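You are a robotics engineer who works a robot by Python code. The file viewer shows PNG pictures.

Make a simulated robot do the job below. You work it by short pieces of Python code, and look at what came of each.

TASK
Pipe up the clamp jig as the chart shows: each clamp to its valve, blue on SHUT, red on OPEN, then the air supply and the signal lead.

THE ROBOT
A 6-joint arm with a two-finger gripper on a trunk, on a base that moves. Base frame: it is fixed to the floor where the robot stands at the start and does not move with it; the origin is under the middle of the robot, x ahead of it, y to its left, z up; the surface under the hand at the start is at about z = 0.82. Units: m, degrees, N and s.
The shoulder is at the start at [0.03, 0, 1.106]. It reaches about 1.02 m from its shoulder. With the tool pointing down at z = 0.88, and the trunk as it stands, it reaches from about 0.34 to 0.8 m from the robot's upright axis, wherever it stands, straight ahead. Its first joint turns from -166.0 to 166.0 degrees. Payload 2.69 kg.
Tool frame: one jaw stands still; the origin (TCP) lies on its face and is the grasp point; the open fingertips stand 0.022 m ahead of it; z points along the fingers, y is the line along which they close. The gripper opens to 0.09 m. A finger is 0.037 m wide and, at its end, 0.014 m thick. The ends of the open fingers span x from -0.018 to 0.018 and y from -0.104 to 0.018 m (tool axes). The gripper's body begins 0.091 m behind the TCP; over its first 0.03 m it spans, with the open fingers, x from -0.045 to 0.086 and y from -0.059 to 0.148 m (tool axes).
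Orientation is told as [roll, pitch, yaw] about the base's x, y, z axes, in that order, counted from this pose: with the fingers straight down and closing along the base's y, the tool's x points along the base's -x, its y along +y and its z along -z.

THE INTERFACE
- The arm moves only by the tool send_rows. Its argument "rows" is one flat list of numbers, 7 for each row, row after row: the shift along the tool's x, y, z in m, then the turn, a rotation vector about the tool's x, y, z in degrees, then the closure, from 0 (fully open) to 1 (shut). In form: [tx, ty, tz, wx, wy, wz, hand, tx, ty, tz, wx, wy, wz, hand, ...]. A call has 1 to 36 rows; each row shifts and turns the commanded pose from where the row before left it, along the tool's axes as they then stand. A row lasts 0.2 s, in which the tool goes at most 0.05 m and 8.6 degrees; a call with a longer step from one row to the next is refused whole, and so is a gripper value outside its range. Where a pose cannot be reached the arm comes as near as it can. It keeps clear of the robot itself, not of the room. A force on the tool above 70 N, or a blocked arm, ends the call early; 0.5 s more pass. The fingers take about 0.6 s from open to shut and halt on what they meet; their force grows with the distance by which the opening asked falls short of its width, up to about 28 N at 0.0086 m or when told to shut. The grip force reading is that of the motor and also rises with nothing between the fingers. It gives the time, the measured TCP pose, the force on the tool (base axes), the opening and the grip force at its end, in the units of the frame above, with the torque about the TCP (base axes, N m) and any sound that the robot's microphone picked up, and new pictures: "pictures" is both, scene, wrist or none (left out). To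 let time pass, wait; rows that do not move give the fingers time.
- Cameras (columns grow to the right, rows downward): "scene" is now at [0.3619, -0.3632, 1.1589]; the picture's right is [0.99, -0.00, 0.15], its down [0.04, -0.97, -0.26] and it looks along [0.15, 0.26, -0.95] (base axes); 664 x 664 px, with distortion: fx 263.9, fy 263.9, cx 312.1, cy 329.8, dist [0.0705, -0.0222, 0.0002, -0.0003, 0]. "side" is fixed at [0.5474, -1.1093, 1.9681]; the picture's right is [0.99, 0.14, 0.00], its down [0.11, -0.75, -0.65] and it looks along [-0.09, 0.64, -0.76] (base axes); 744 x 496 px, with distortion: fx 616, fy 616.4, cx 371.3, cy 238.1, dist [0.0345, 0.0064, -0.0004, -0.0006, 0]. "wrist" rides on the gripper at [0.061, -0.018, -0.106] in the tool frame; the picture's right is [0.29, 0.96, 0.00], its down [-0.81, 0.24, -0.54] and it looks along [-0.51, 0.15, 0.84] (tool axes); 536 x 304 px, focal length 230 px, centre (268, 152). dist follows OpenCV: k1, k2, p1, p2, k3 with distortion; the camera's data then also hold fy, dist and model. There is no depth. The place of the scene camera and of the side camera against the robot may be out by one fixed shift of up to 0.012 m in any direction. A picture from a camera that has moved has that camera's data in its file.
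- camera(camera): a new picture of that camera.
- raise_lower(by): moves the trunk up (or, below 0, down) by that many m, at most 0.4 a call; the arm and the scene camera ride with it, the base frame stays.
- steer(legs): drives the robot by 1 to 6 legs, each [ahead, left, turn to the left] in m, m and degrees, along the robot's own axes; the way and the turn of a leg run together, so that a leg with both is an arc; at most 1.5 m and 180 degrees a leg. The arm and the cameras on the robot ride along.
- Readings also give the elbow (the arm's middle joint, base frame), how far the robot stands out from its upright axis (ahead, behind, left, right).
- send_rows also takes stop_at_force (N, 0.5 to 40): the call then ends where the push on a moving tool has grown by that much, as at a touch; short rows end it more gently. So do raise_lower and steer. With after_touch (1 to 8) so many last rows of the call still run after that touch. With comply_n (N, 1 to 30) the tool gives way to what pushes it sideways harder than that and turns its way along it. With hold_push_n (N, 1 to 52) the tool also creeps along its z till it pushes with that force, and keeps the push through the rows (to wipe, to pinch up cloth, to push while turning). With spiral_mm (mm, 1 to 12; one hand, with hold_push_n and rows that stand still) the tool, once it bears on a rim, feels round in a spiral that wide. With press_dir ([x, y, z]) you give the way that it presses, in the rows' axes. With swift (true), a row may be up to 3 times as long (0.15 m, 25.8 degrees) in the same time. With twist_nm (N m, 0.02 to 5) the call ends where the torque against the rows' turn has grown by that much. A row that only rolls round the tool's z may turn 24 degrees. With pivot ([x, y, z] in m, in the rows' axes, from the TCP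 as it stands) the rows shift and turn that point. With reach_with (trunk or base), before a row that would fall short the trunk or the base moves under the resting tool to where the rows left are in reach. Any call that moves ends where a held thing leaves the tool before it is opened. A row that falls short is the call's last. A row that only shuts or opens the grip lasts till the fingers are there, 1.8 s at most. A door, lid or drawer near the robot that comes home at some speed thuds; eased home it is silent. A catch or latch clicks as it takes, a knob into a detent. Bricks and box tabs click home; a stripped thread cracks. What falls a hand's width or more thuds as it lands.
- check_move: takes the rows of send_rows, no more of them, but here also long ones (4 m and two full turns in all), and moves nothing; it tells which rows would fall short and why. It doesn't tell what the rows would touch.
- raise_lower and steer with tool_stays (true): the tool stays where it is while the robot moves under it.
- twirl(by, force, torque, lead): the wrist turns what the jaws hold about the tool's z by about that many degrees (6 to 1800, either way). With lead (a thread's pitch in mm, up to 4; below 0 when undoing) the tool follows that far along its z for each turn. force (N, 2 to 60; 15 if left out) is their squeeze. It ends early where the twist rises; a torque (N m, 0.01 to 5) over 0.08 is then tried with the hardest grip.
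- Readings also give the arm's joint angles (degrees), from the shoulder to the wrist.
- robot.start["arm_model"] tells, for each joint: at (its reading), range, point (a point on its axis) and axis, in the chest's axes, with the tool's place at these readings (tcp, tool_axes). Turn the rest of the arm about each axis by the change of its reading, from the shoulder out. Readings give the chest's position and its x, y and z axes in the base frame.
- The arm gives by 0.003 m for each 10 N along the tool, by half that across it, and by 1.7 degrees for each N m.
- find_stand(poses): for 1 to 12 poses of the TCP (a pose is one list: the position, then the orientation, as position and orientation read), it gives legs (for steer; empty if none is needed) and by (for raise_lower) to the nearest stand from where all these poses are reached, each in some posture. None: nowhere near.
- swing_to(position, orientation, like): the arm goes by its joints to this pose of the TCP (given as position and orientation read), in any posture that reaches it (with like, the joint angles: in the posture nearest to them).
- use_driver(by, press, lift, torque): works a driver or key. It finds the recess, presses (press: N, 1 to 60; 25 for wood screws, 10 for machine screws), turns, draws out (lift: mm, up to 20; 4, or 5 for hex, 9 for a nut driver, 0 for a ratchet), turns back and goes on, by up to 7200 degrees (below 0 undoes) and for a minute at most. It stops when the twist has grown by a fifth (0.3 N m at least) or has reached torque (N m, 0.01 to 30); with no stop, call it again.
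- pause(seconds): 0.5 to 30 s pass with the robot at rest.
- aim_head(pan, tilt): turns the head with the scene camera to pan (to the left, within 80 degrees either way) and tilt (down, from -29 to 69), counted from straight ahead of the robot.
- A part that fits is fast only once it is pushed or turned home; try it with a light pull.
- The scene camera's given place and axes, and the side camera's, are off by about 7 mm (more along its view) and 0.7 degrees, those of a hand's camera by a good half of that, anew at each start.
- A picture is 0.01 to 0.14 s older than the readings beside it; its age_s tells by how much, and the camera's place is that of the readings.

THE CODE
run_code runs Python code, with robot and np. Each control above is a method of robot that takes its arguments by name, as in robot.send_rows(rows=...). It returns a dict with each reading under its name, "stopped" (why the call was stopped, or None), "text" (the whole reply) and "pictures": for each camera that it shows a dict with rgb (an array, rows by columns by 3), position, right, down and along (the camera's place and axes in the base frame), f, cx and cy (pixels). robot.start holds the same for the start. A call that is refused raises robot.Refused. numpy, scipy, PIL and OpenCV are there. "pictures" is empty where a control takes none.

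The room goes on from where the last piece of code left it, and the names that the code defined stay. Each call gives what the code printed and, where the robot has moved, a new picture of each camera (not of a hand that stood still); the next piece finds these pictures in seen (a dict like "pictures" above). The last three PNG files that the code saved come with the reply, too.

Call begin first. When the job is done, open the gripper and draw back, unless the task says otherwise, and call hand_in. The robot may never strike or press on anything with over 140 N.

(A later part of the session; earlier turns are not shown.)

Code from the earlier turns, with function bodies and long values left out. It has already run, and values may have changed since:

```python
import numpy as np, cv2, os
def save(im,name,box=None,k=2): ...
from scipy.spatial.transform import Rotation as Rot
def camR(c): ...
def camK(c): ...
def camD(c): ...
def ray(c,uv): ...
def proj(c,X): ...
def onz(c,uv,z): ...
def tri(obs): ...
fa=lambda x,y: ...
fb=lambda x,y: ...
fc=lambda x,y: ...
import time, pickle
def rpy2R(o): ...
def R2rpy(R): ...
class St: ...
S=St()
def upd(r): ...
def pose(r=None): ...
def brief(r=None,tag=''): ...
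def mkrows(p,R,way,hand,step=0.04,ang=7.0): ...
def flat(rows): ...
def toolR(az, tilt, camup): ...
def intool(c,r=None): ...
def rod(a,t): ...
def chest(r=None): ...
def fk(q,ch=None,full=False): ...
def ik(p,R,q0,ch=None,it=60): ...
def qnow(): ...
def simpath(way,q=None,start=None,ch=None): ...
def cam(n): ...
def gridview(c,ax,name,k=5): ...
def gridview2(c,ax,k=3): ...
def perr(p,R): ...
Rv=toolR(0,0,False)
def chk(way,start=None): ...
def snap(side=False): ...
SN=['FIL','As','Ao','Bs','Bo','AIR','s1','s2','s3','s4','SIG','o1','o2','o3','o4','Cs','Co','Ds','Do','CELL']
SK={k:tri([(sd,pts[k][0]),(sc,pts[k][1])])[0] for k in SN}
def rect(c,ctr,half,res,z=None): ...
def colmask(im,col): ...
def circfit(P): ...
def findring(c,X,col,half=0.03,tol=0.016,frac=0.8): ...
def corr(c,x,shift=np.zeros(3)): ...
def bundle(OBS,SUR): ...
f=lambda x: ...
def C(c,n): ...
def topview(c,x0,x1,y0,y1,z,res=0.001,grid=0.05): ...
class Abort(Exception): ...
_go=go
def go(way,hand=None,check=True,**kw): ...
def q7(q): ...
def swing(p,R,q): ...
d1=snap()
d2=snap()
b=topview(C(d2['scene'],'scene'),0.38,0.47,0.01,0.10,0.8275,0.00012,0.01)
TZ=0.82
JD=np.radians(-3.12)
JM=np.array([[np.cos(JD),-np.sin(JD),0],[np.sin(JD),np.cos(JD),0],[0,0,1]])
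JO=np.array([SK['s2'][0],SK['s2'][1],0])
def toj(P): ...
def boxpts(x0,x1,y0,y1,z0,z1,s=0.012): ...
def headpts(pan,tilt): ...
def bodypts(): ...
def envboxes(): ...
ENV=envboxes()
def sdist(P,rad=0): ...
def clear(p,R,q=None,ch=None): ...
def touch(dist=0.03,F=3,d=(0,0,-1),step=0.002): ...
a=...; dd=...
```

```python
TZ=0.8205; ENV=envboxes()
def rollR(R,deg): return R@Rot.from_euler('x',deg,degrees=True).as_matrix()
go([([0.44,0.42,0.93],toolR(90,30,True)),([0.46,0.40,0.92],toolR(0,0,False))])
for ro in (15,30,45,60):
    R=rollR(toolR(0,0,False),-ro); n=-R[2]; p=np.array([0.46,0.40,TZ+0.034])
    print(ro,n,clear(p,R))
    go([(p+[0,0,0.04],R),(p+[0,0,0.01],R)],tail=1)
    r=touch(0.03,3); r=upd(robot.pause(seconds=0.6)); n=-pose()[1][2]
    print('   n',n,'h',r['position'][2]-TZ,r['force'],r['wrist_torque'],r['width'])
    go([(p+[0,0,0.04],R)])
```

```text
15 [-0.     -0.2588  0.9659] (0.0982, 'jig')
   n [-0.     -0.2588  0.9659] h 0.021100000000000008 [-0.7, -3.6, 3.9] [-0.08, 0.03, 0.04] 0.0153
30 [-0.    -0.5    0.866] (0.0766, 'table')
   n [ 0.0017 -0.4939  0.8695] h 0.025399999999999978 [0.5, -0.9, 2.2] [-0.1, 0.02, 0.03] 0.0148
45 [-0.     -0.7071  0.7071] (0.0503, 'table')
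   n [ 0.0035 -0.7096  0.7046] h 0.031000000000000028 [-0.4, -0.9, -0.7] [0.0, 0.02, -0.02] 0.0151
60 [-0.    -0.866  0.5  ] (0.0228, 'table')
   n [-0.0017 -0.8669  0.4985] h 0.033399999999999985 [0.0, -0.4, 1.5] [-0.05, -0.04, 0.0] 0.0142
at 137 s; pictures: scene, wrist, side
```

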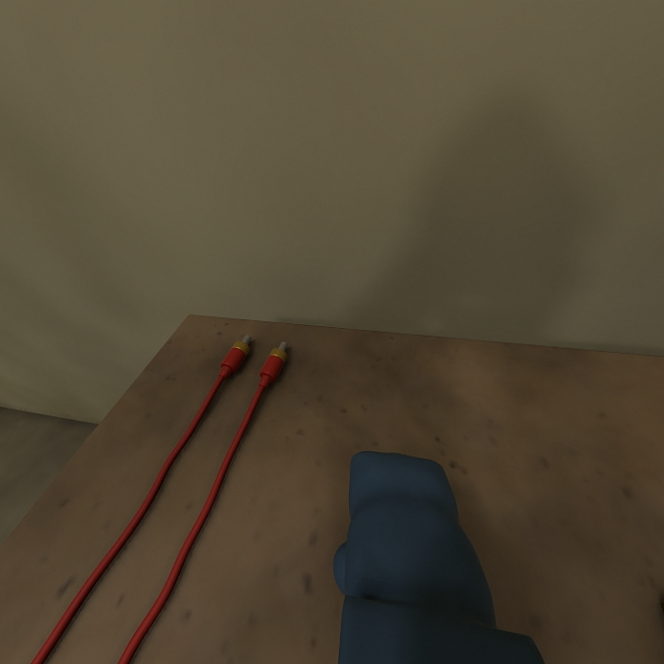

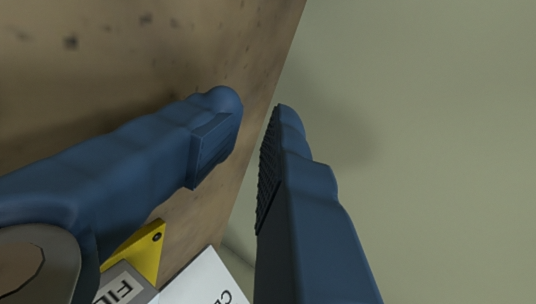

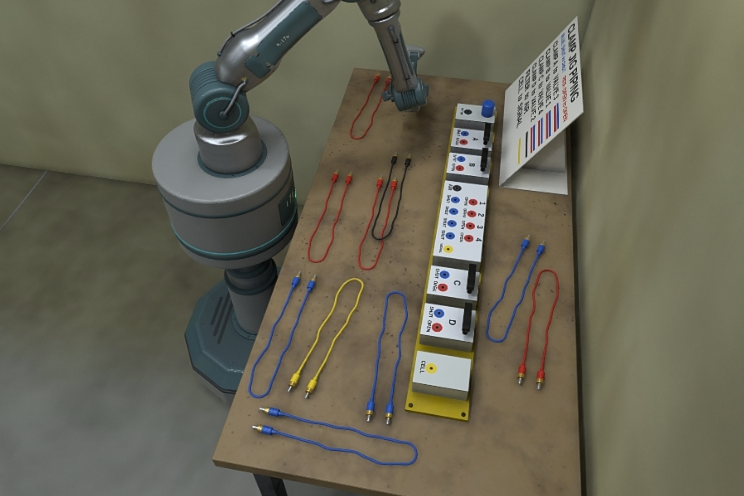

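```python
from scipy.optimize import minimize
PR=0.0072
def parts(col):
    rp={'k':0.004,'y':0.0022}.get(col,0.003)
    return [(0,0.0125,rp,1),(-0.008,0,0.0075,2),(-0.0275,-0.008,PR,3),(-0.036,-0.0275,0.0036,3)]
def render(o,D,Sx,a,col):
    # Sx: centre of the plug's shoulder, a: axis toward the tip; labels 1 pin, 2 collar, 3 barrel
    w=o-Sx; wa=w@a; wp=w-wa*a; Da=D@a; A=1-Da*Da+1e-12; B=D@wp
    lab=np.zeros(len(D),np.int8); tb=np.full(len(D),9.)
    for s0,s1,r,l in parts(col):
        disc=B*B-A*(wp@wp-r*r); ok=disc>0; sq=np.sqrt(np.abs(disc))
        t0=(-B-sq)/A;t1=(-B+sq)/A; ua=(s0-wa)/(Da+1e-12);ub=(s1-wa)/(Da+1e-12)
        tn=np.maximum(t0,np.minimum(ua,ub));tf=np.minimum(t1,np.maximum(ua,ub))
        h=ok&(tn<tf)&(tn<tb); lab[h]=l; tb[h]=tn[h]
    return lab
sig=lambda x:np.tanh(x)
def scores(im,col,n):
    f=im.astype(float)+2; r,g,b=f[...,0],f[...,1],f[...,2]
    if n=='wrist': b=b/1.2; g=g/1.1
    gold=np.minimum(np.minimum(sig((0.36-b/r)/0.06),sig((g/r-0.5)/0.06)),sig((r-45)/10))
    if col=='r': body=np.minimum(sig((0.48-g/r)/0.08),sig((r-40)/10))
    elif col=='b': body=np.minimum(sig((b/g-1.45)/0.15),sig((b/r-1.8)/0.3))
    elif col=='y': body=gold
    else: body=np.minimum(sig((62-r)/8),sig((b/r-0.68)/0.06))
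    pin=0.5*np.minimum(np.minimum(sig((b/r-0.68)/0.06),sig((1.2-b/r)/0.06)),sig((r-45)/10)*sig((190-r)/20))
    return np.stack([np.zeros_like(r),pin,gold,body],-1)
class ROI:
    def __init__(s,c,n,X,col,rad=0.034,npx=110):
        s.c=c;s.col=col; uv=proj(c,X)[0]; dist=np.linalg.norm(X-c['position']); cs=((X-c['position'])@camR(c)[2])/dist
        h=c['f']*rad/dist/cs**1.5; g=np.linspace(-h,h,npx); U,V=np.meshgrid(uv[0]+g,uv[1]+g); s.U,s.V=U,V
        s.im=cv2.remap(c['rgb'],U.astype('f4'),V.astype('f4'),cv2.INTER_LINEAR)
        p=cv2.undistortPoints(np.c_[U.ravel(),V.ravel()][:,None,:],camK(c),camD(c))[:,0]
        D=np.c_[p,np.ones(len(p))]@camR(c); s.D=D/np.linalg.norm(D,axis=1)[:,None]; s.o=np.array(c['position'])
        s.sc=scores(s.im,col,n).reshape(-1,4); H,W=c['rgb'].shape[:2]
        s.sc[((U<0)|(V<0)|(U>W-1)|(V>H-1)).ravel()]=0; s.i=np.arange(len(D)); s.n=npx
    def score(s,Sx,a):
        l=render(s.o,s.D,Sx,a,s.col); return s.sc[s.i,l].sum()
    def quality(s,Sx,a):
        l=render(s.o,s.D,Sx,a,s.col); return round(float(s.sc[s.i,l][l>1].mean()),2)
    def show(s,Sx,a,N=440):
        U=cv2.resize(s.U,(N,N));V=cv2.resize(s.V,(N,N)); im=cv2.remap(s.c['rgb'],U.astype('f4'),V.astype('f4'),cv2.INTER_CUBIC)
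        im=(255*(im/255.)**0.75).astype('u1')
        D=cv2.resize(s.D.reshape(s.n,s.n,3),(N,N)).reshape(-1,3); D/=np.linalg.norm(D,axis=1)[:,None]
        l=render(s.o,D,Sx,a,s.col).reshape(N,N); e=np.zeros((N,N),bool); e[1:]|=l[1:]!=l[:-1]; e[:,1:]|=l[:,1:]!=l[:,:-1]
        im[e]=(0,255,0); return im
def azv(az,el=0): return np.array([np.cos(np.radians(az))*np.cos(np.radians(el)),np.sin(np.radians(az))*np.cos(np.radians(el)),np.sin(np.radians(el))])
def search(f,x0,sc,n0=250,seed=0):
    rng=np.random.default_rng(seed); x0=np.array(x0,float); sc=np.array(sc,float)
    X=x0+rng.uniform(-1,1,(n0,len(x0)))*sc; X[0]=x0
    for it in range(9):
        v=np.array([f(x) for x in X]); k=np.argsort(-v)[:8]; E=X[k]
        Cv=np.cov(E.T)+np.diag((sc*0.12*0.7**it)**2); X=np.vstack([E[:2],rng.multivariate_normal(E[:4].mean(0),Cv,40)])
    v=np.array([f(x) for x in X]); return X[np.argsort(-v)[:3]].mean(0)
PZ=TZ+0.0074
def fitplug(cams,xy,az,col,sc=(0.007,0.007,20),z=None):
    # xy: middle of the barrel; returns shoulder point, azimuth
    X=np.array([xy[0],xy[1],z or PZ]); ro=[ROI(c,n,X,col) for c,n in cams]
    mk=lambda x:(np.array([x[0],x[1],X[2]])+0.014*azv(x[2]),azv(x[2]))
    x=search(lambda x:sum(r.score(*mk(x)) for r in ro),[xy[0],xy[1],az],sc)
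    Sx,a=mk(x); return dict(S=Sx,a=a,az=x[2],mid=x[:2],col=col,q=[r.quality(Sx,a) for r in ro],img=np.hstack([r.show(Sx,a) for r in ro]))
def cams(d,*ns): return [(C(d[n],n),n) for n in ns]
t=time.time()
K1=fitplug(cams(d1,'scene'),(0.467,0.148),88,'k'); K2=fitplug(cams(d1,'scene'),(0.429,0.152),88,'k'); R3=fitplug(cams(d2,'scene','wrist'),(0.44,0.055),80,'r')
print(time.time()-t)
for P in(K1,K2,R3): print(P['S'],P['az'],P['q'])
save(np.hstack([K1['img'],K2['img'],R3['img']]),'a.png',None,1)
```

```text
4.523449897766113
[0.4676 0.1617 0.8279] 82.77589818321682 [0.03]
[0.4294 0.1653 0.8279] 83.32025802124014 [0.54]
[0.439  0.0669 0.8279] 86.52127566439405 [0.83, 0.62]
at 137 s; pictures: a.png
```

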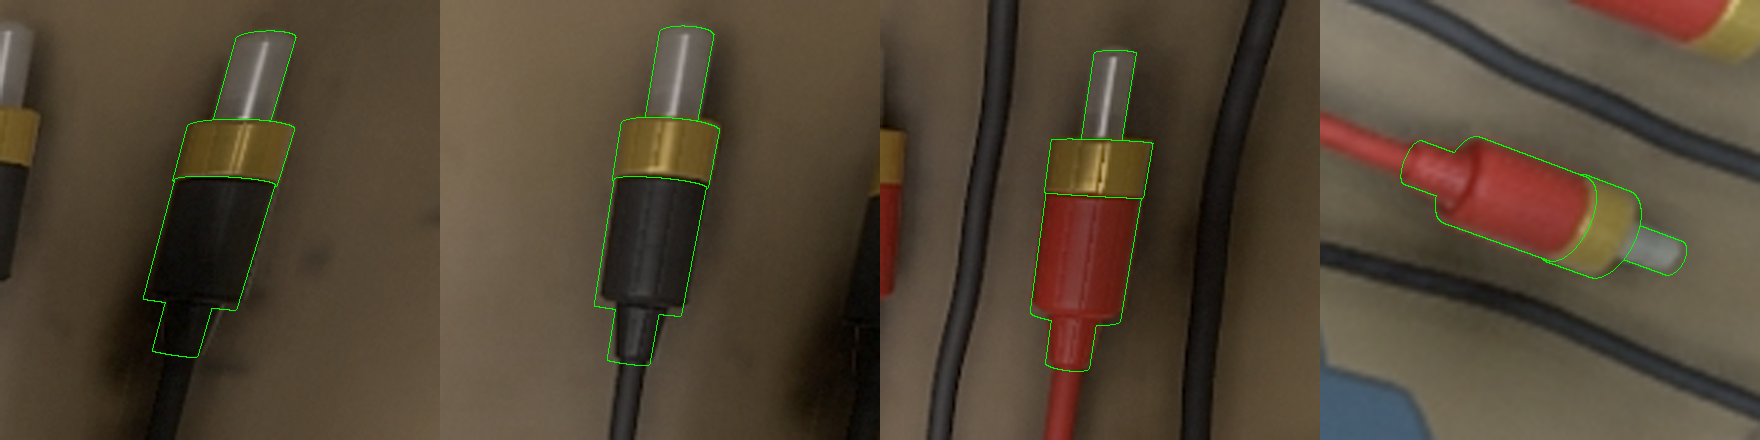

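```python
def H(w): return float(np.clip(1-w/0.09,0,1))
def setgrip(w,n=1):
    S.hand=H(w) if w>0 else 1.0
    return upd(robot.send_rows(rows=flat([[0]*6+[S.hand]]*n)))
def lowh(R):
    n=-R[2]; return max(n@np.array([x,y,0.022]) for x in(-0.0142,0.0142) for y in(0,0.012))
def vgrasp(P,side,ro=10,gap=0.0025,back=0.014):
    # side +1: fixed jaw to the right of the plug (camera at the tip), -1: to the left
    R=rollR(toolR(P['az'],0,side>0),-ro); c=P['S']-back*P['a']
    zt=TZ+lowh(R)
    y=-(PR+gap); z=((c[2]-zt)-R[2,1]*y)/R[2,2]
    return c-R@np.array([0,y,z]),R
def settle(p,R,tol=0.6,n=4,gain=0.7):
    for i in range(n):
        e,w=perr(p,R)
        if np.linalg.norm(e)<tol and np.linalg.norm(w)<0.6: break
        _go([(S.cmd[0]+gain*e/1000,Rot.from_rotvec(np.radians(w*gain*(np.linalg.norm(w)>0.5))).as_matrix()@S.cmd[1])],tail=1)
    return perr(p,R)[0].round(1)
UP=np.array([0,0,1.])
p,R=vgrasp(K1,-1); print(p,R2rpy(R),clear(p,R))
w=[([0.46,0.38,0.95],Rv),(p+0.09*UP,R),(p+0.022*UP,R)]; print(simpath(w))
go(w,hand=H(0.024)); print(settle(p+0.022*UP,R)); d=snap(); brief()
Kx=fitplug(cams(d,'wrist'),K1['mid'],K1['az'],'k',(0.004,0.004,8)); print(Kx['S'],Kx['az'],K1['S'],K1['az'])
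save(Kx['img'],'a.png',None,1); save(d['wrist']['rgb'],'b.png',None,2)
```

```text
[0.4585 0.1488 0.8422] [10.      0.     82.7759] (0.0547, 'jig')
{'margin': np.float64(30.5), 'err': np.float64(0.0), 'jump': np.float64(10.3), 'qs': [array([-41.,  36.,  97.,   0.,  47.,  41.]), array([-17.,  29., 114.,   6.,  46., -71.]), array([-17.,  37., 114.,   7.,  38., -72.])]}
[ 0.4 -0.1  0.8]
 t 144.7 p [0.4581, 0.1489, 0.8635] o [9.9, -0.1, 82.8] F [-0.2, -0.2, 0.5] w 0.024 g 0.0 q [-17.0, 36.4, 0.0, 114.7, 6.8, 37.9, -71.6] 
   >> mean force: [-0.1, -0.02, 0.23] | joints allow a turn about the tool's z of: [240.0, -100.0]
[0.467  0.1602 0.8279] 85.26169856542508 [0.4676 0.1617 0.8279] 82.77589818321682
at 145 s; pictures: scene, wrist, side, a.png, b.png
```

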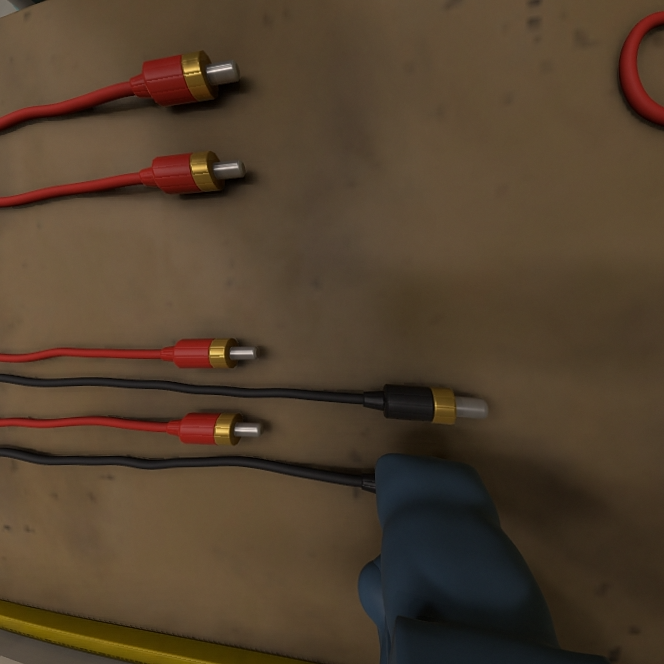

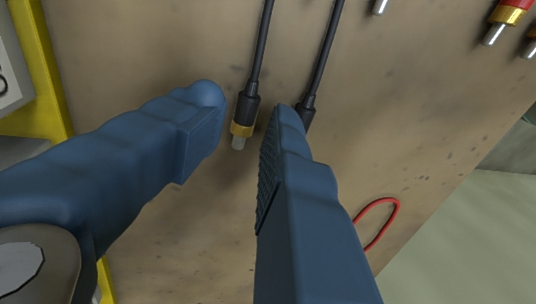

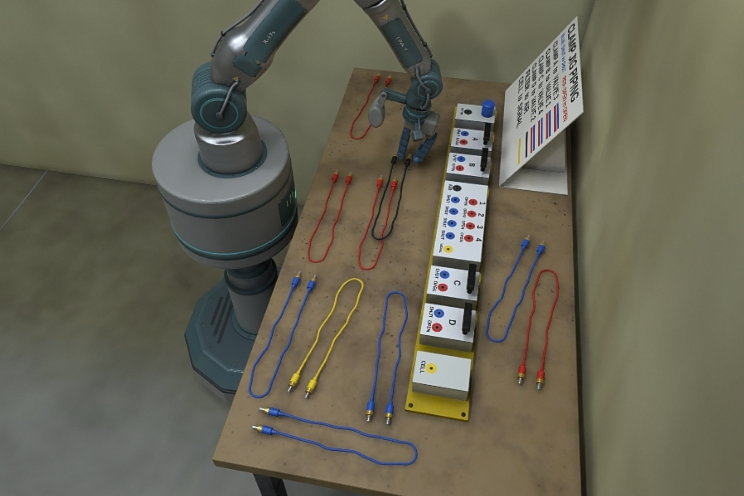

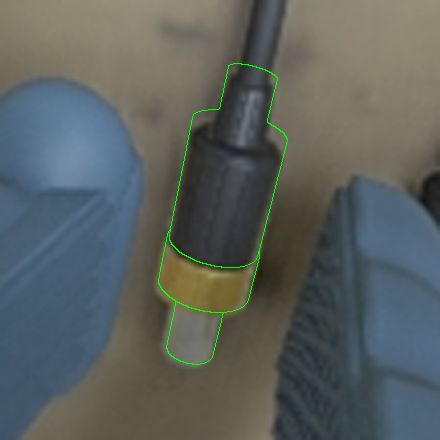

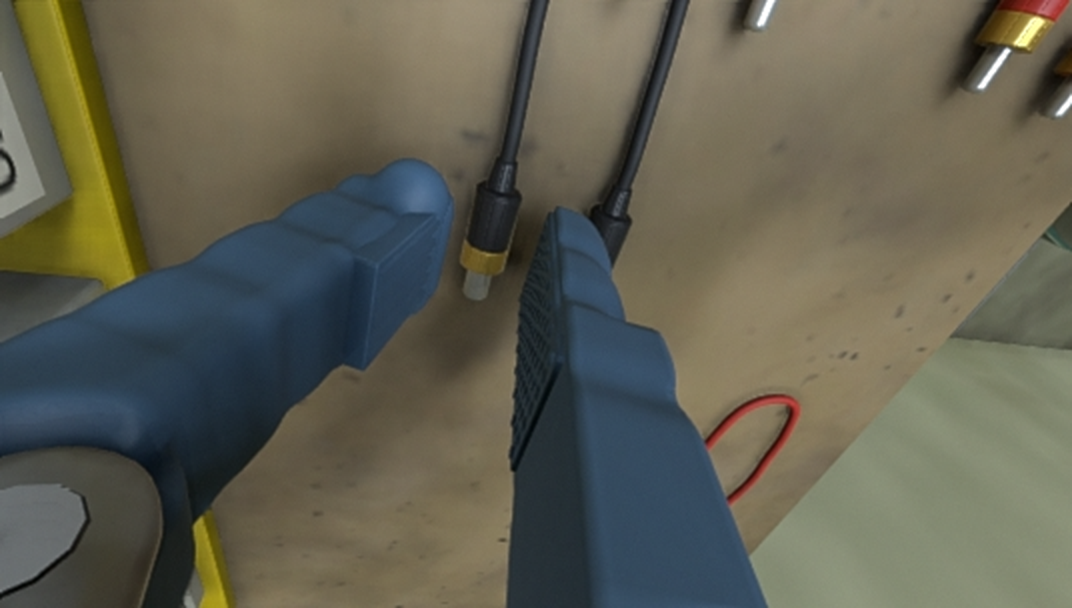

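```python
def down_to(p,R,F=2.5):
    # from a hover straight above p: go down until a light touch
    _go([(S.cmd[0]+UP*(p[2]+0.006-pose()[0][2]),S.cmd[1])],step=0.006,stop_at_force=6)
    if S.r['stopped']: brief(tag='early touch'); return False
    _go([(S.cmd[0]-0.009*UP,S.cmd[1])],step=0.0012,stop_at_force=F)
    print('down: dz',round((pose()[0][2]-p[2])*1000,1),'xy err',perr(p,R)[0][:2].round(1),'F',S.r['force'],bool(S.r['stopped']))
    return True
def close():
    r=upd(robot.send_rows(rows=flat([[0]*6+[H(w)] for w in(0.019,0.015,0.011)]+[[0]*6+[1.0]]*3))); S.hand=1.0; return r
down_to(p,R); close(); brief(); d=snap()
go([(S.cmd[0]+0.03*UP,R)],step=0.01); e=snap(); brief()
save(np.hstack([d['wrist']['rgb'][40:220,150:370],e['wrist']['rgb'][40:220,150:370]]),'a.png',None,4)
```

```text
down: dz 0.1 xy err [-1.2  1.3] F [-0.4, 0.8, 0.7] True
 t 149.7 p [0.4599, 0.148, 0.8423] o [9.6, 0.1, 82.9] F [-0.7, 0.4, 0.7] w 0.0124 g 25.0 q [-17.0, 39.1, 0.0, 114.6, 6.7, 35.2, -71.7] 
   >> mean force: [-0.18, 0.04, 0.86] | joints allow a turn about the tool's z of: [240.0, -100.0]
 t 151.7 p [0.4596, 0.1482, 0.8722] o [10.1, 0.2, 82.8] F [0.0, 0.0, 0.7] w 0.0124 g 24.7 q [-17.0, 35.5, 0.0, 114.6, 6.4, 39.2, -71.1] 
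   >> mean force: [-0.13, 0.13, -0.56] | joints allow a turn about the tool's z of: [240.0, -100.0]
at 152 s; pictures: scene, wrist, side, a.png
```

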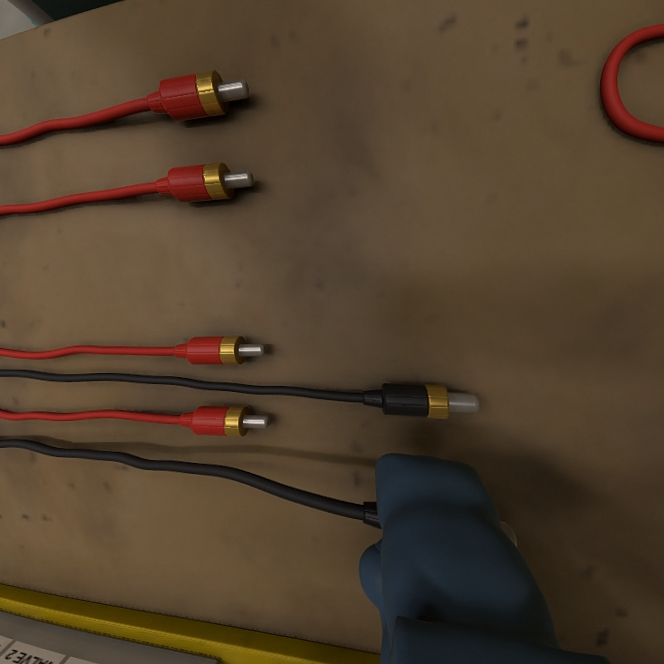

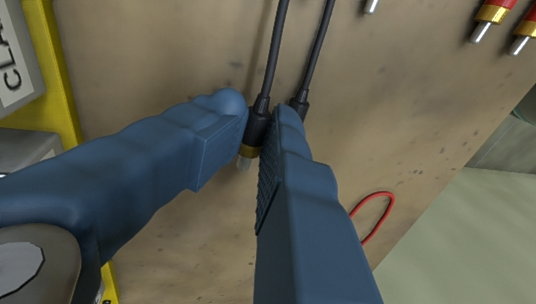

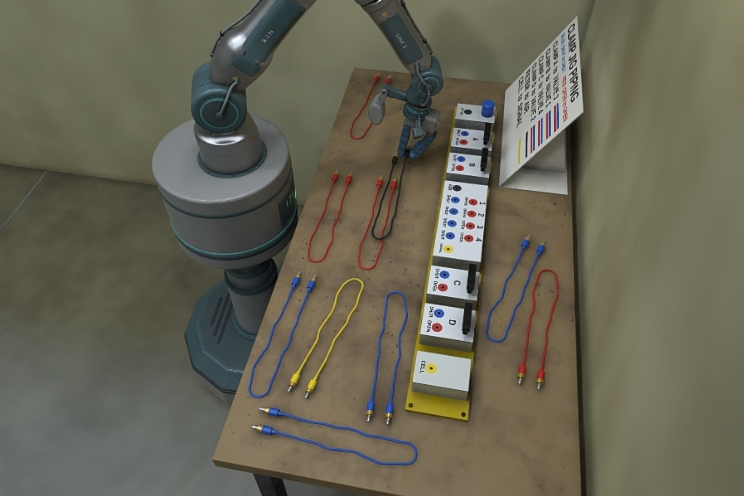

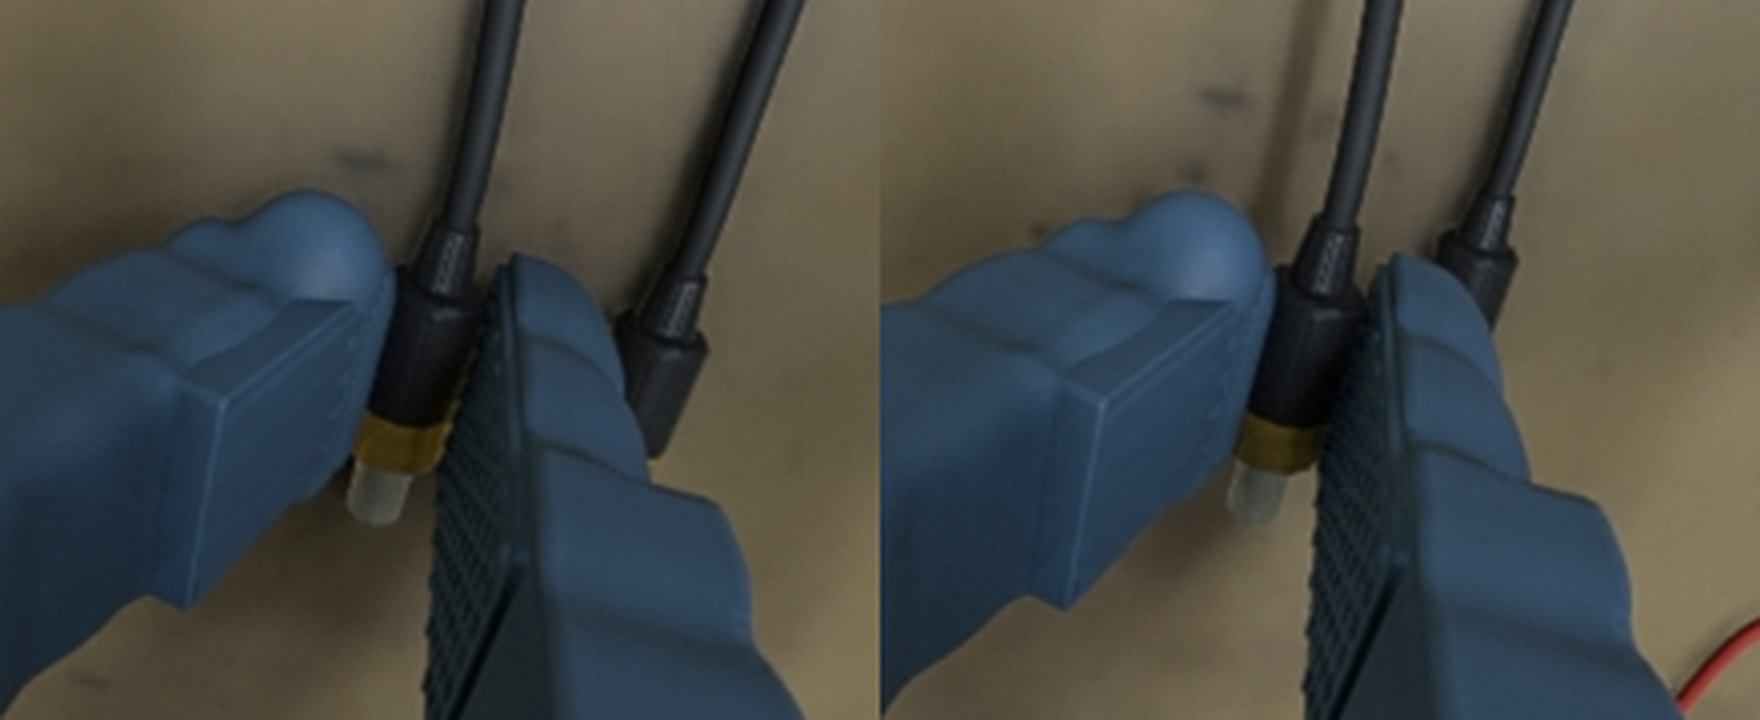

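```python
def sidecrop(c=None,box=(300,50,540,300),k=3):
    im=(c or cam('side'))['rgb']; x0,y0,x1,y1=box
    return cv2.resize(im[y0:y1,x0:x1],None,fx=k,fy=k,interpolation=cv2.INTER_CUBIC)
ims=[]
go([([0.46,0.16,1.05],R)],step=0.02); ims.append(sidecrop(box=(300,10,500,290)))
go([([0.46,0.30,1.08],R)],step=0.02); ims.append(sidecrop(box=(300,10,500,290)))
go([([0.46,0.42,1.05],R)],step=0.02); ims.append(sidecrop(box=(300,10,500,290)))
brief(); save(np.hstack(ims),'a.png',None,1)
```

```text
t 158.2 p [0.4608, 0.4211, 1.0507] o [10.1, 0.2, 82.8] F [0.2, -0.8, -0.5] w 0.0124 g 25.1 q [-41.4, 35.8, 0.0, 79.5, 7.9, 71.4, -44.4] 
   >> joints allow a turn about the tool's z of: [210.0, -120.0]
at 158 s; pictures: scene, wrist, side, a.png
```

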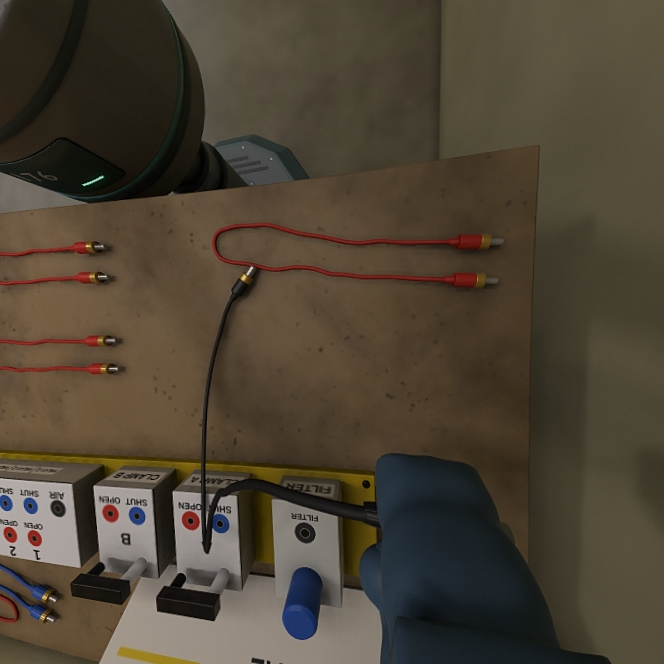

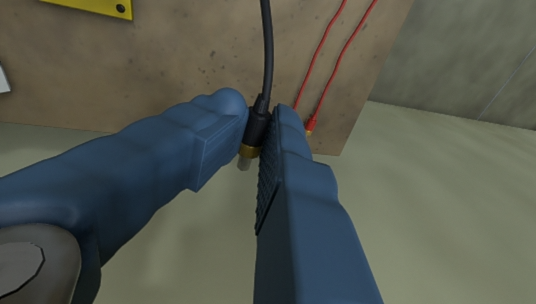

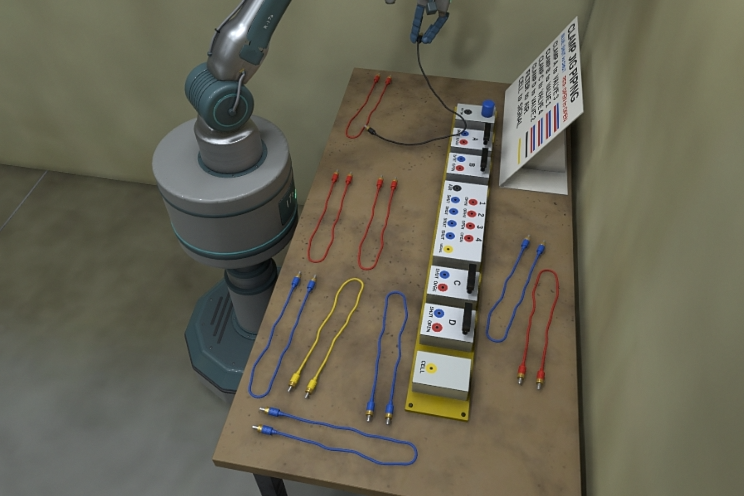

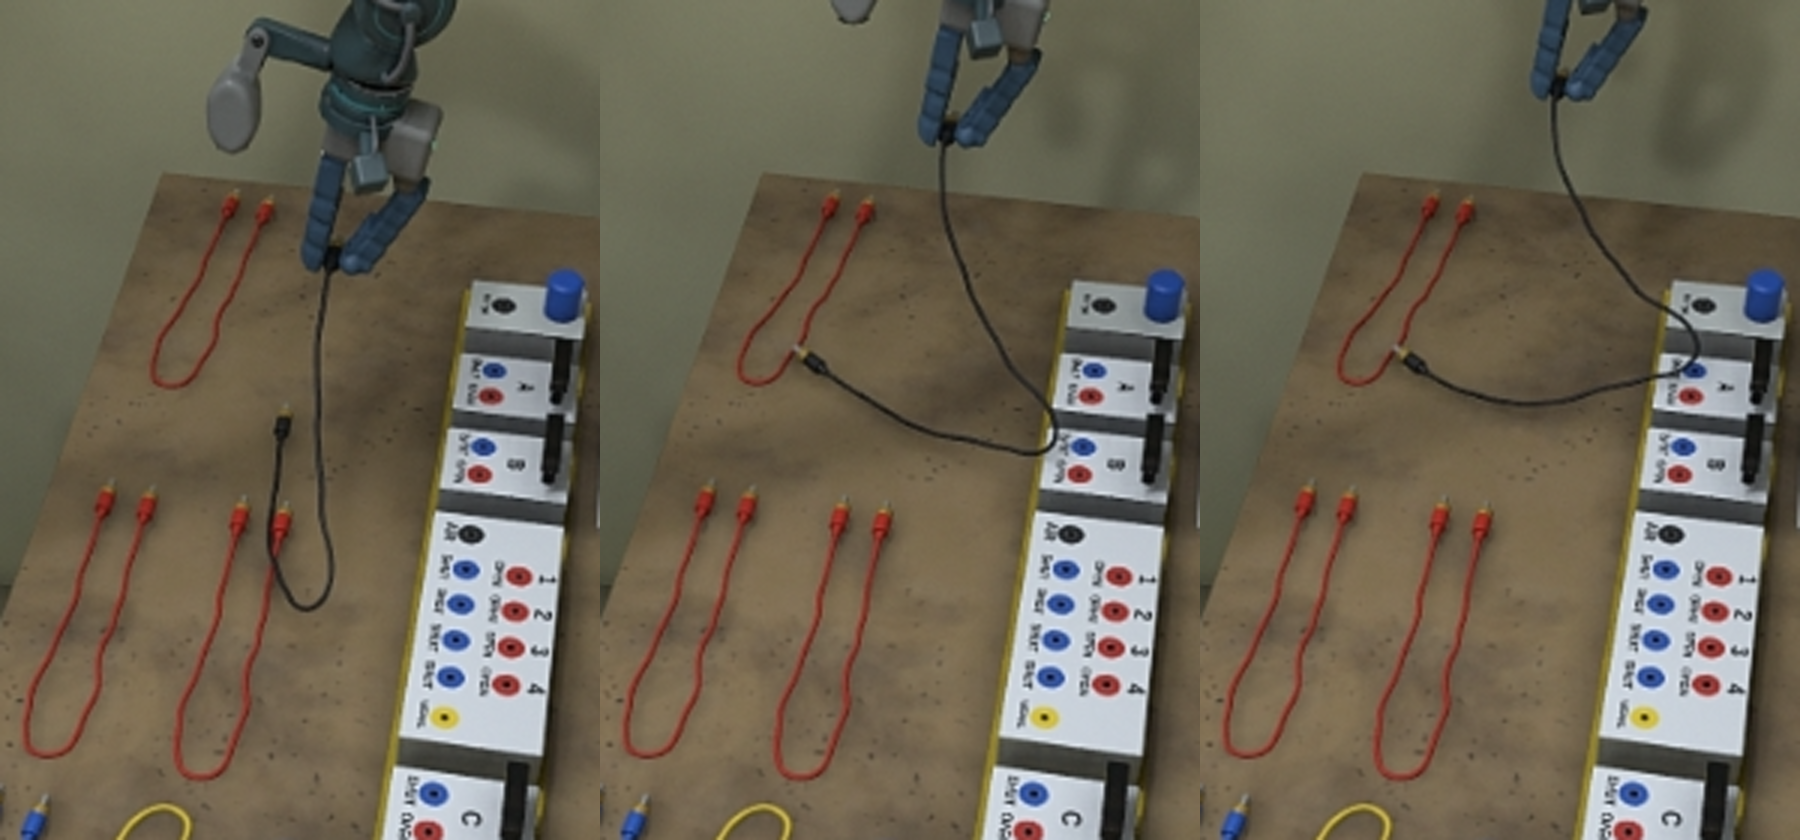

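```python
ims=[]
go([([0.46,0.50,1.0],R)],step=0.02); ims.append(sidecrop(box=(320,10,520,220)))
go([([0.46,0.52,0.93],R)],step=0.02); ims.append(sidecrop(box=(320,10,520,220)))
go([([0.46,0.52,0.87],R)],step=0.02); ims.append(sidecrop(box=(320,10,520,220)))
brief(); save(np.hstack(ims),'a.png',None,1)
```

```text
t 161.9 p [0.4603, 0.5214, 0.8705] o [10.1, 0.2, 82.8] F [0.6, 0.0, -1.2] w 0.0124 g 25.1 q [-47.7, 58.1, 0.0, 66.5, 9.3, 61.4, -40.1] 
   >> joints allow a turn about the tool's z of: [210.0, -130.0]
at 162 s; pictures: scene, wrist, side, a.png
```

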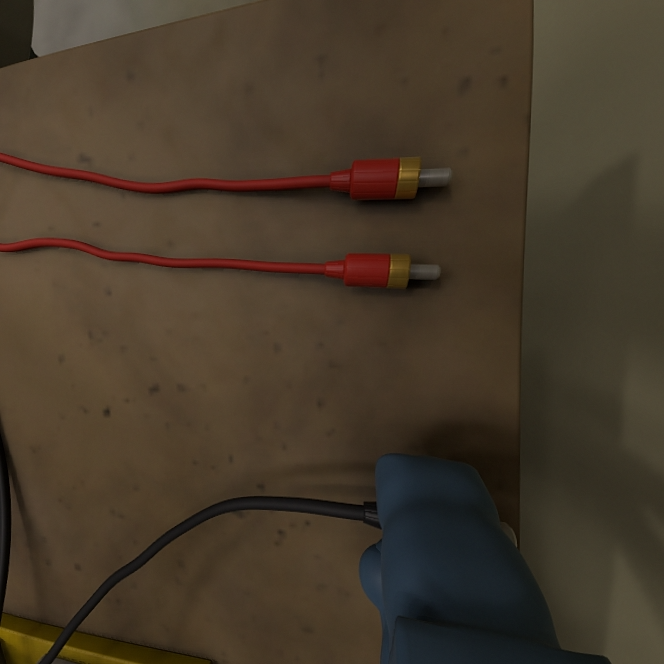

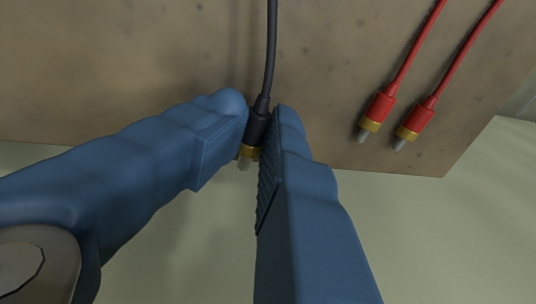

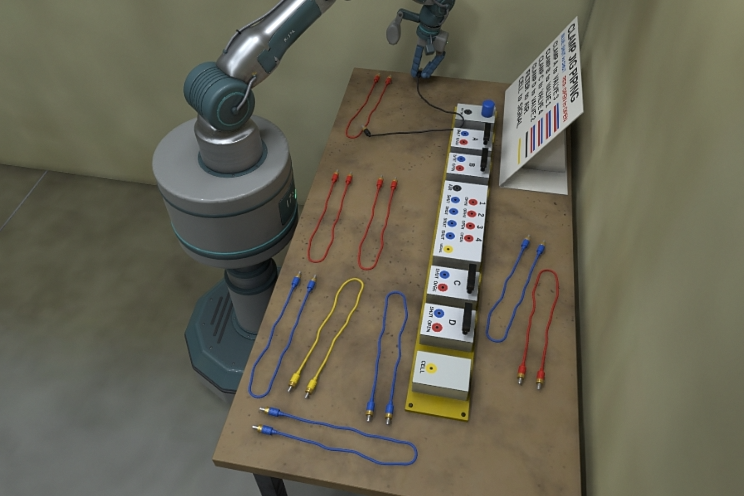

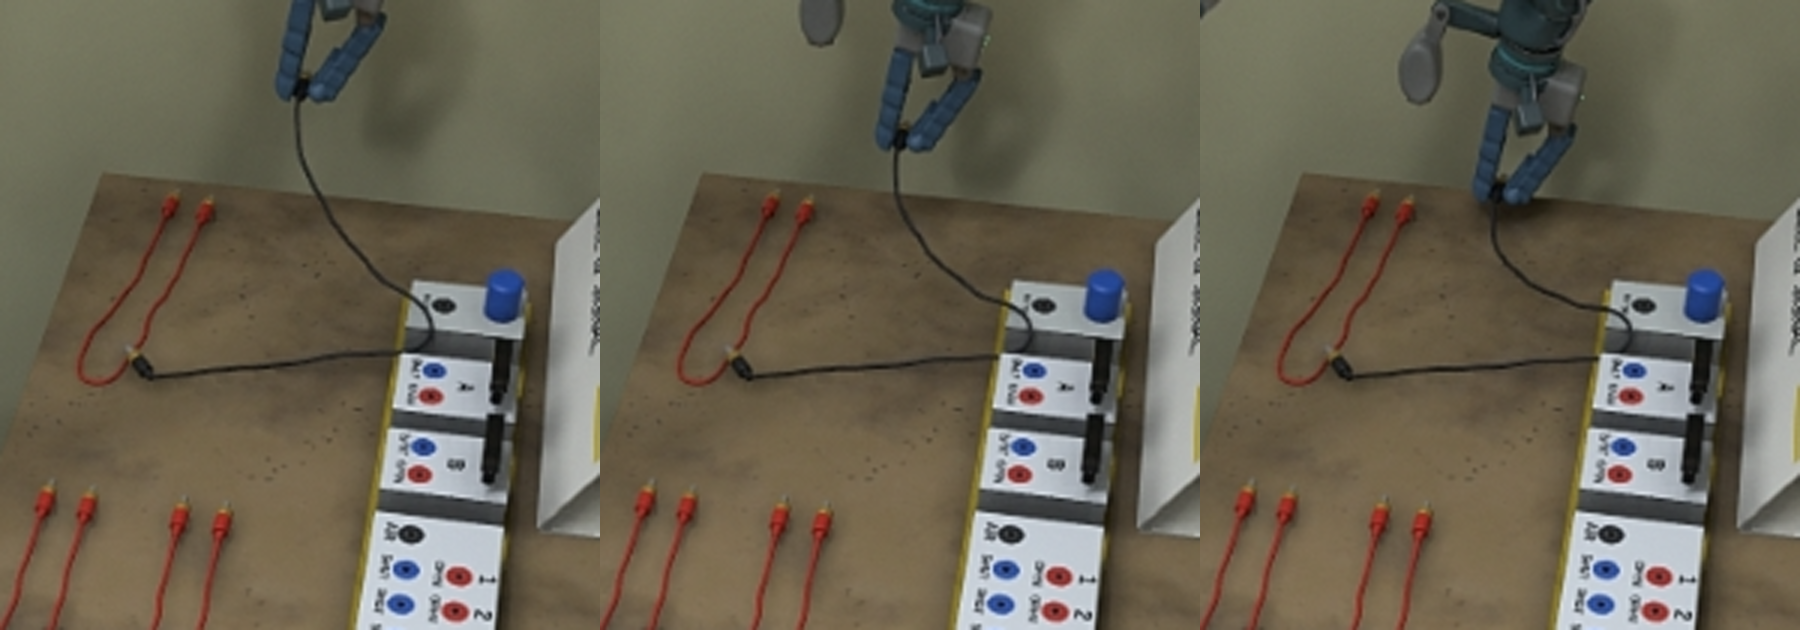

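```python
def release(w=0.024):
    r=upd(robot.send_rows(rows=flat([[0]*6+[H(x)] for x in(0.008,0.013,0.017,w,w)]))); S.hand=H(w); return r
p=np.array([0.46,0.495,TZ+lowh(R)])
go([(p+0.02*UP,R)],step=0.01); down_to(p,R); release(); d=snap()
go([(S.cmd[0]+0.04*UP,R)],step=0.01)
go([([0.44,0.40,0.95],R),([0.40,0.20,0.93],Rv)]); d=snap(True); brief()
save(topview(C(d['scene'],'scene'),0.28,0.64,0.18,0.56,PZ,0.0004,0.02),'a.png',None,1)
```

```text
down: dz -0.8 xy err [-0.4 -1.7] F [0.4, 0.3, 0.8] True
 t 173.6 p [0.401, 0.2002, 0.929] o [0.5, -0.1, 0.0] F [0.0, 0.4, 0.1] w 0.0239 g 0.0 q [-28.3, 21.9, 0.0, 126.7, 0.5, 31.0, 27.8] 
   >> mean force: [-0.1, -0.05, -0.11] | joints allow a turn about the tool's z of: [140.0, -200.0]
at 174 s; pictures: scene, wrist, side, a.png
```

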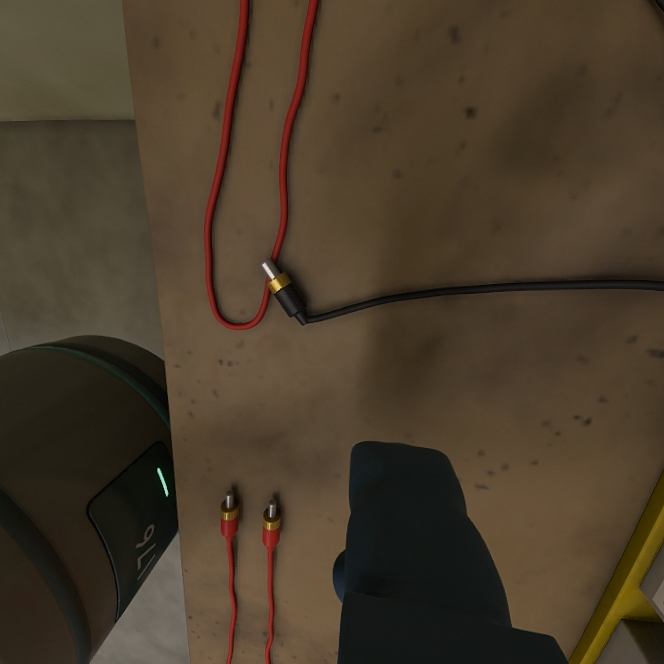

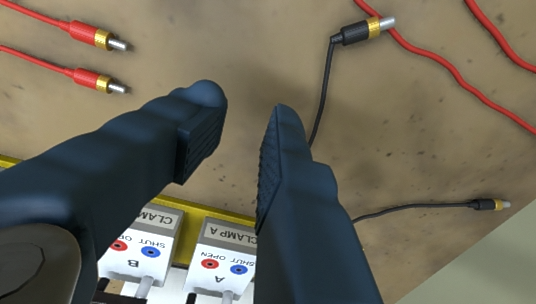

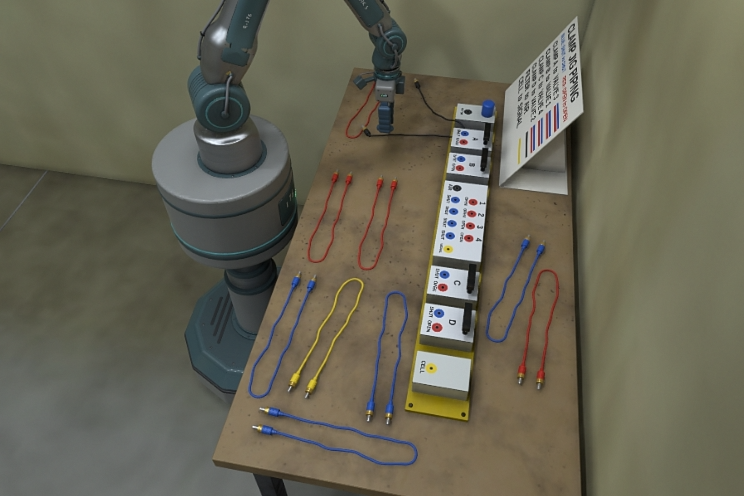

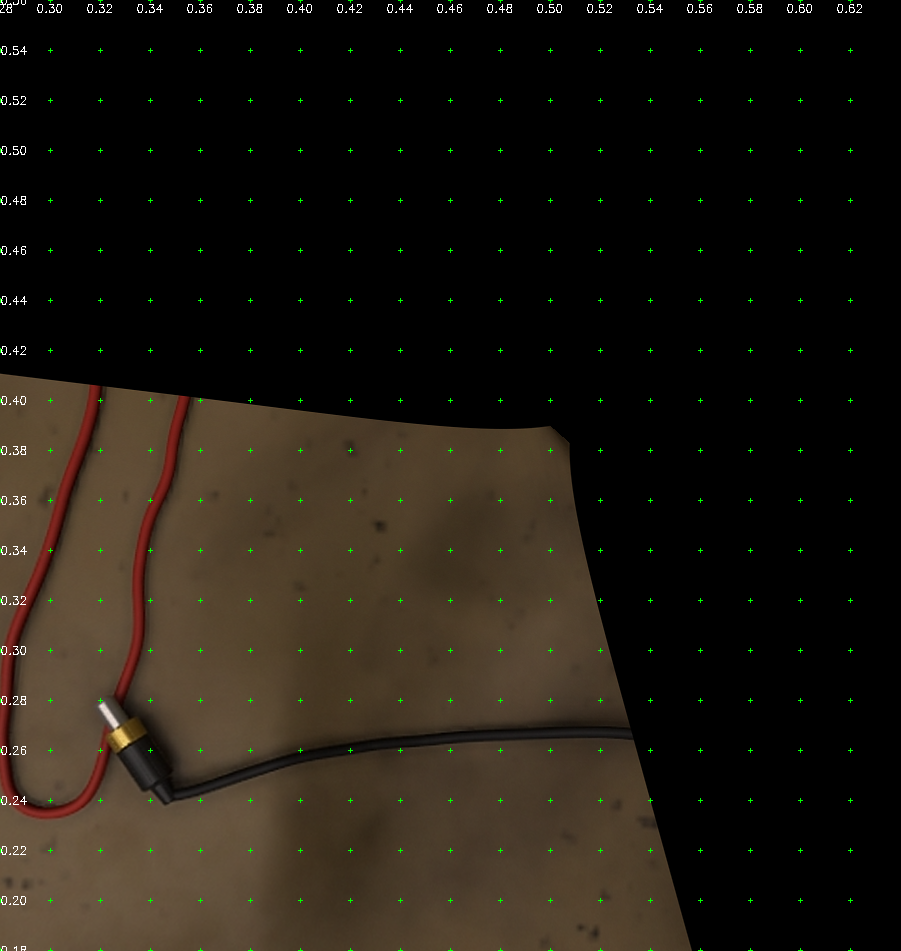

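```python
K2=fitplug(cams(d,'scene','wrist'),(0.335,0.259),123,'k',(0.005,0.005,12)); print(K2['S'],K2['az'],K2['q'])
p,R=vgrasp(K2,+1,ro=8); 
w=[(p+0.08*UP,R),(p+0.022*UP,R)]; print(simpath(w),clear(p,R))
go(w,hand=H(0.024)); print(settle(p+0.022*UP,R))
ok=down_to(p,R); d=snap()
if ok:
    close(); brief(); go([(S.cmd[0]+0.025*UP,R)],step=0.01); brief()
save(np.hstack([K2['img'],cv2.resize(d['wrist']['rgb'][40:220,170:350],(440,440))]),'a.png',None,1)
```

```text
[0.3279 0.2683 0.8279] 125.02332388047499 [0.27, 0.2]
{'margin': np.float64(12.0), 'err': np.float64(0.0), 'jump': np.float64(6.4), 'qs': [array([-40.,  19., 134.,  -2.,  18.,  96.]), array([-40.,  28., 135.,  -3.,   9.,  98.])]} (0.0865, 'table')
[-0.1  0.1  0.4]
down: dz 2.5 xy err [-1.  -0.3] F [0.6, -1.0, 0.7] True
 t 182.5 p [0.3429, 0.262, 0.8445] o [8.1, 0.1, -55.1] F [0.3, -0.4, -0.7] w 0.0094 g 25.1 q [-40.4, 30.7, 0.0, 135.0, -6.1, 6.1, 101.5] 
   >> mean force: [0.24, -0.2, 0.32] | joints allow a turn about the tool's z of: [70.0, -280.0]
 t 183.5 p [0.3433, 0.2623, 0.8705] o [8.1, 0.1, -55.1] F [-0.1, -0.3, -0.1] w 0.0094 g 25.3 q [-40.3, 26.7, 0.0, 134.9, -3.7, 10.1, 99.0] 
   >> joints allow a turn about the tool's z of: [70.0, -270.0]
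at 184 s; pictures: scene, wrist, side, a.png
```

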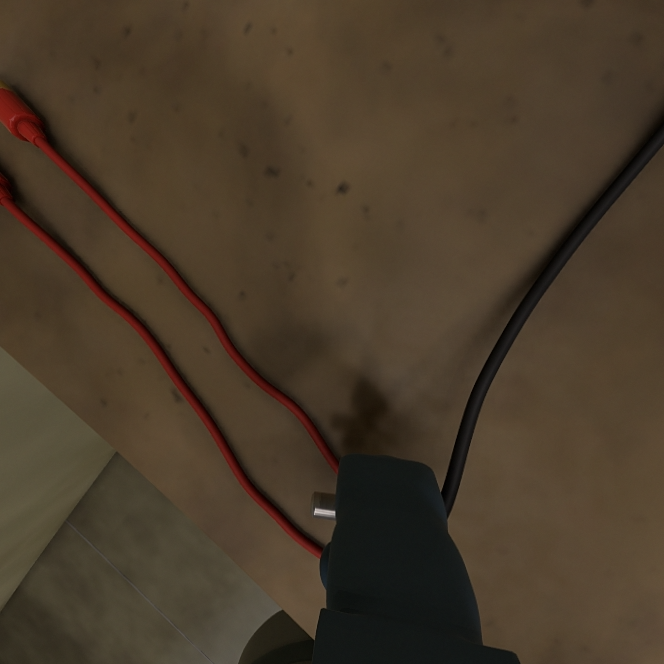

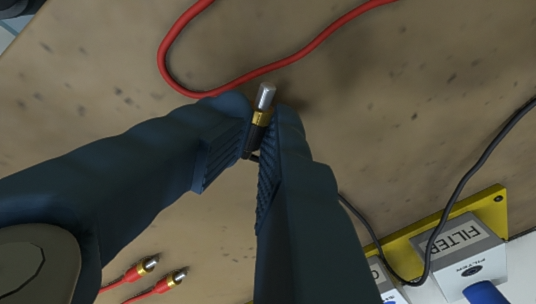

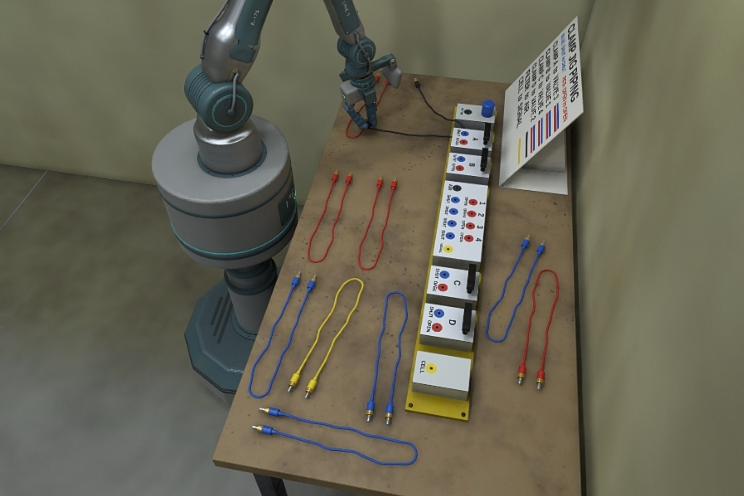

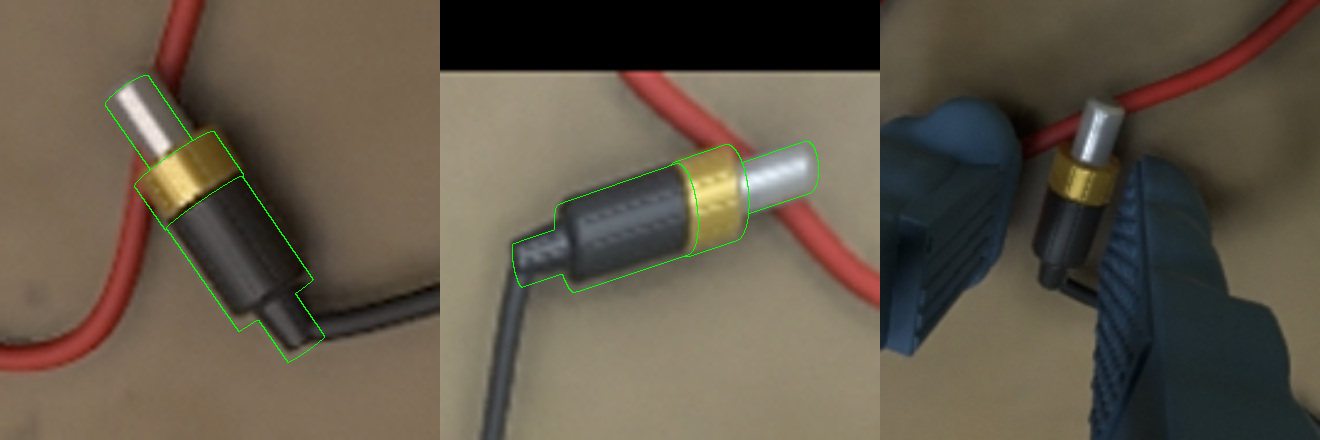

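```python
R2_=rollR(toolR(95,0,True),-8); p=np.array([0.425,0.485,TZ+lowh(R2_)+0.002])
w=[([0.36,0.38,0.88],rollR(toolR(110,0,True),-8)),([0.415,0.485,0.875],R2_)]; print(simpath(w))
go(w,step=0.015); brief()
```

```text
{'margin': np.float64(14.5), 'err': np.float64(0.0), 'jump': np.float64(6.3), 'qs': [array([-51.,  33., 118., -10.,  23., 130.]), array([-54.,  45.,  93., -10.,  37., 146.])]}
 t 187.5 p [0.4139, 0.4847, 0.8771] o [8.3, 0.2, -84.8] F [0.5, 1.4, 0.5] w 0.0094 g 24.7 q [-54.0, 44.3, 0.0, 93.9, -10.3, 36.3, 146.8] 
   >> joints allow a turn about the tool's z of: [20.0, -320.0]
at 187 s; pictures: scene, wrist, side
```

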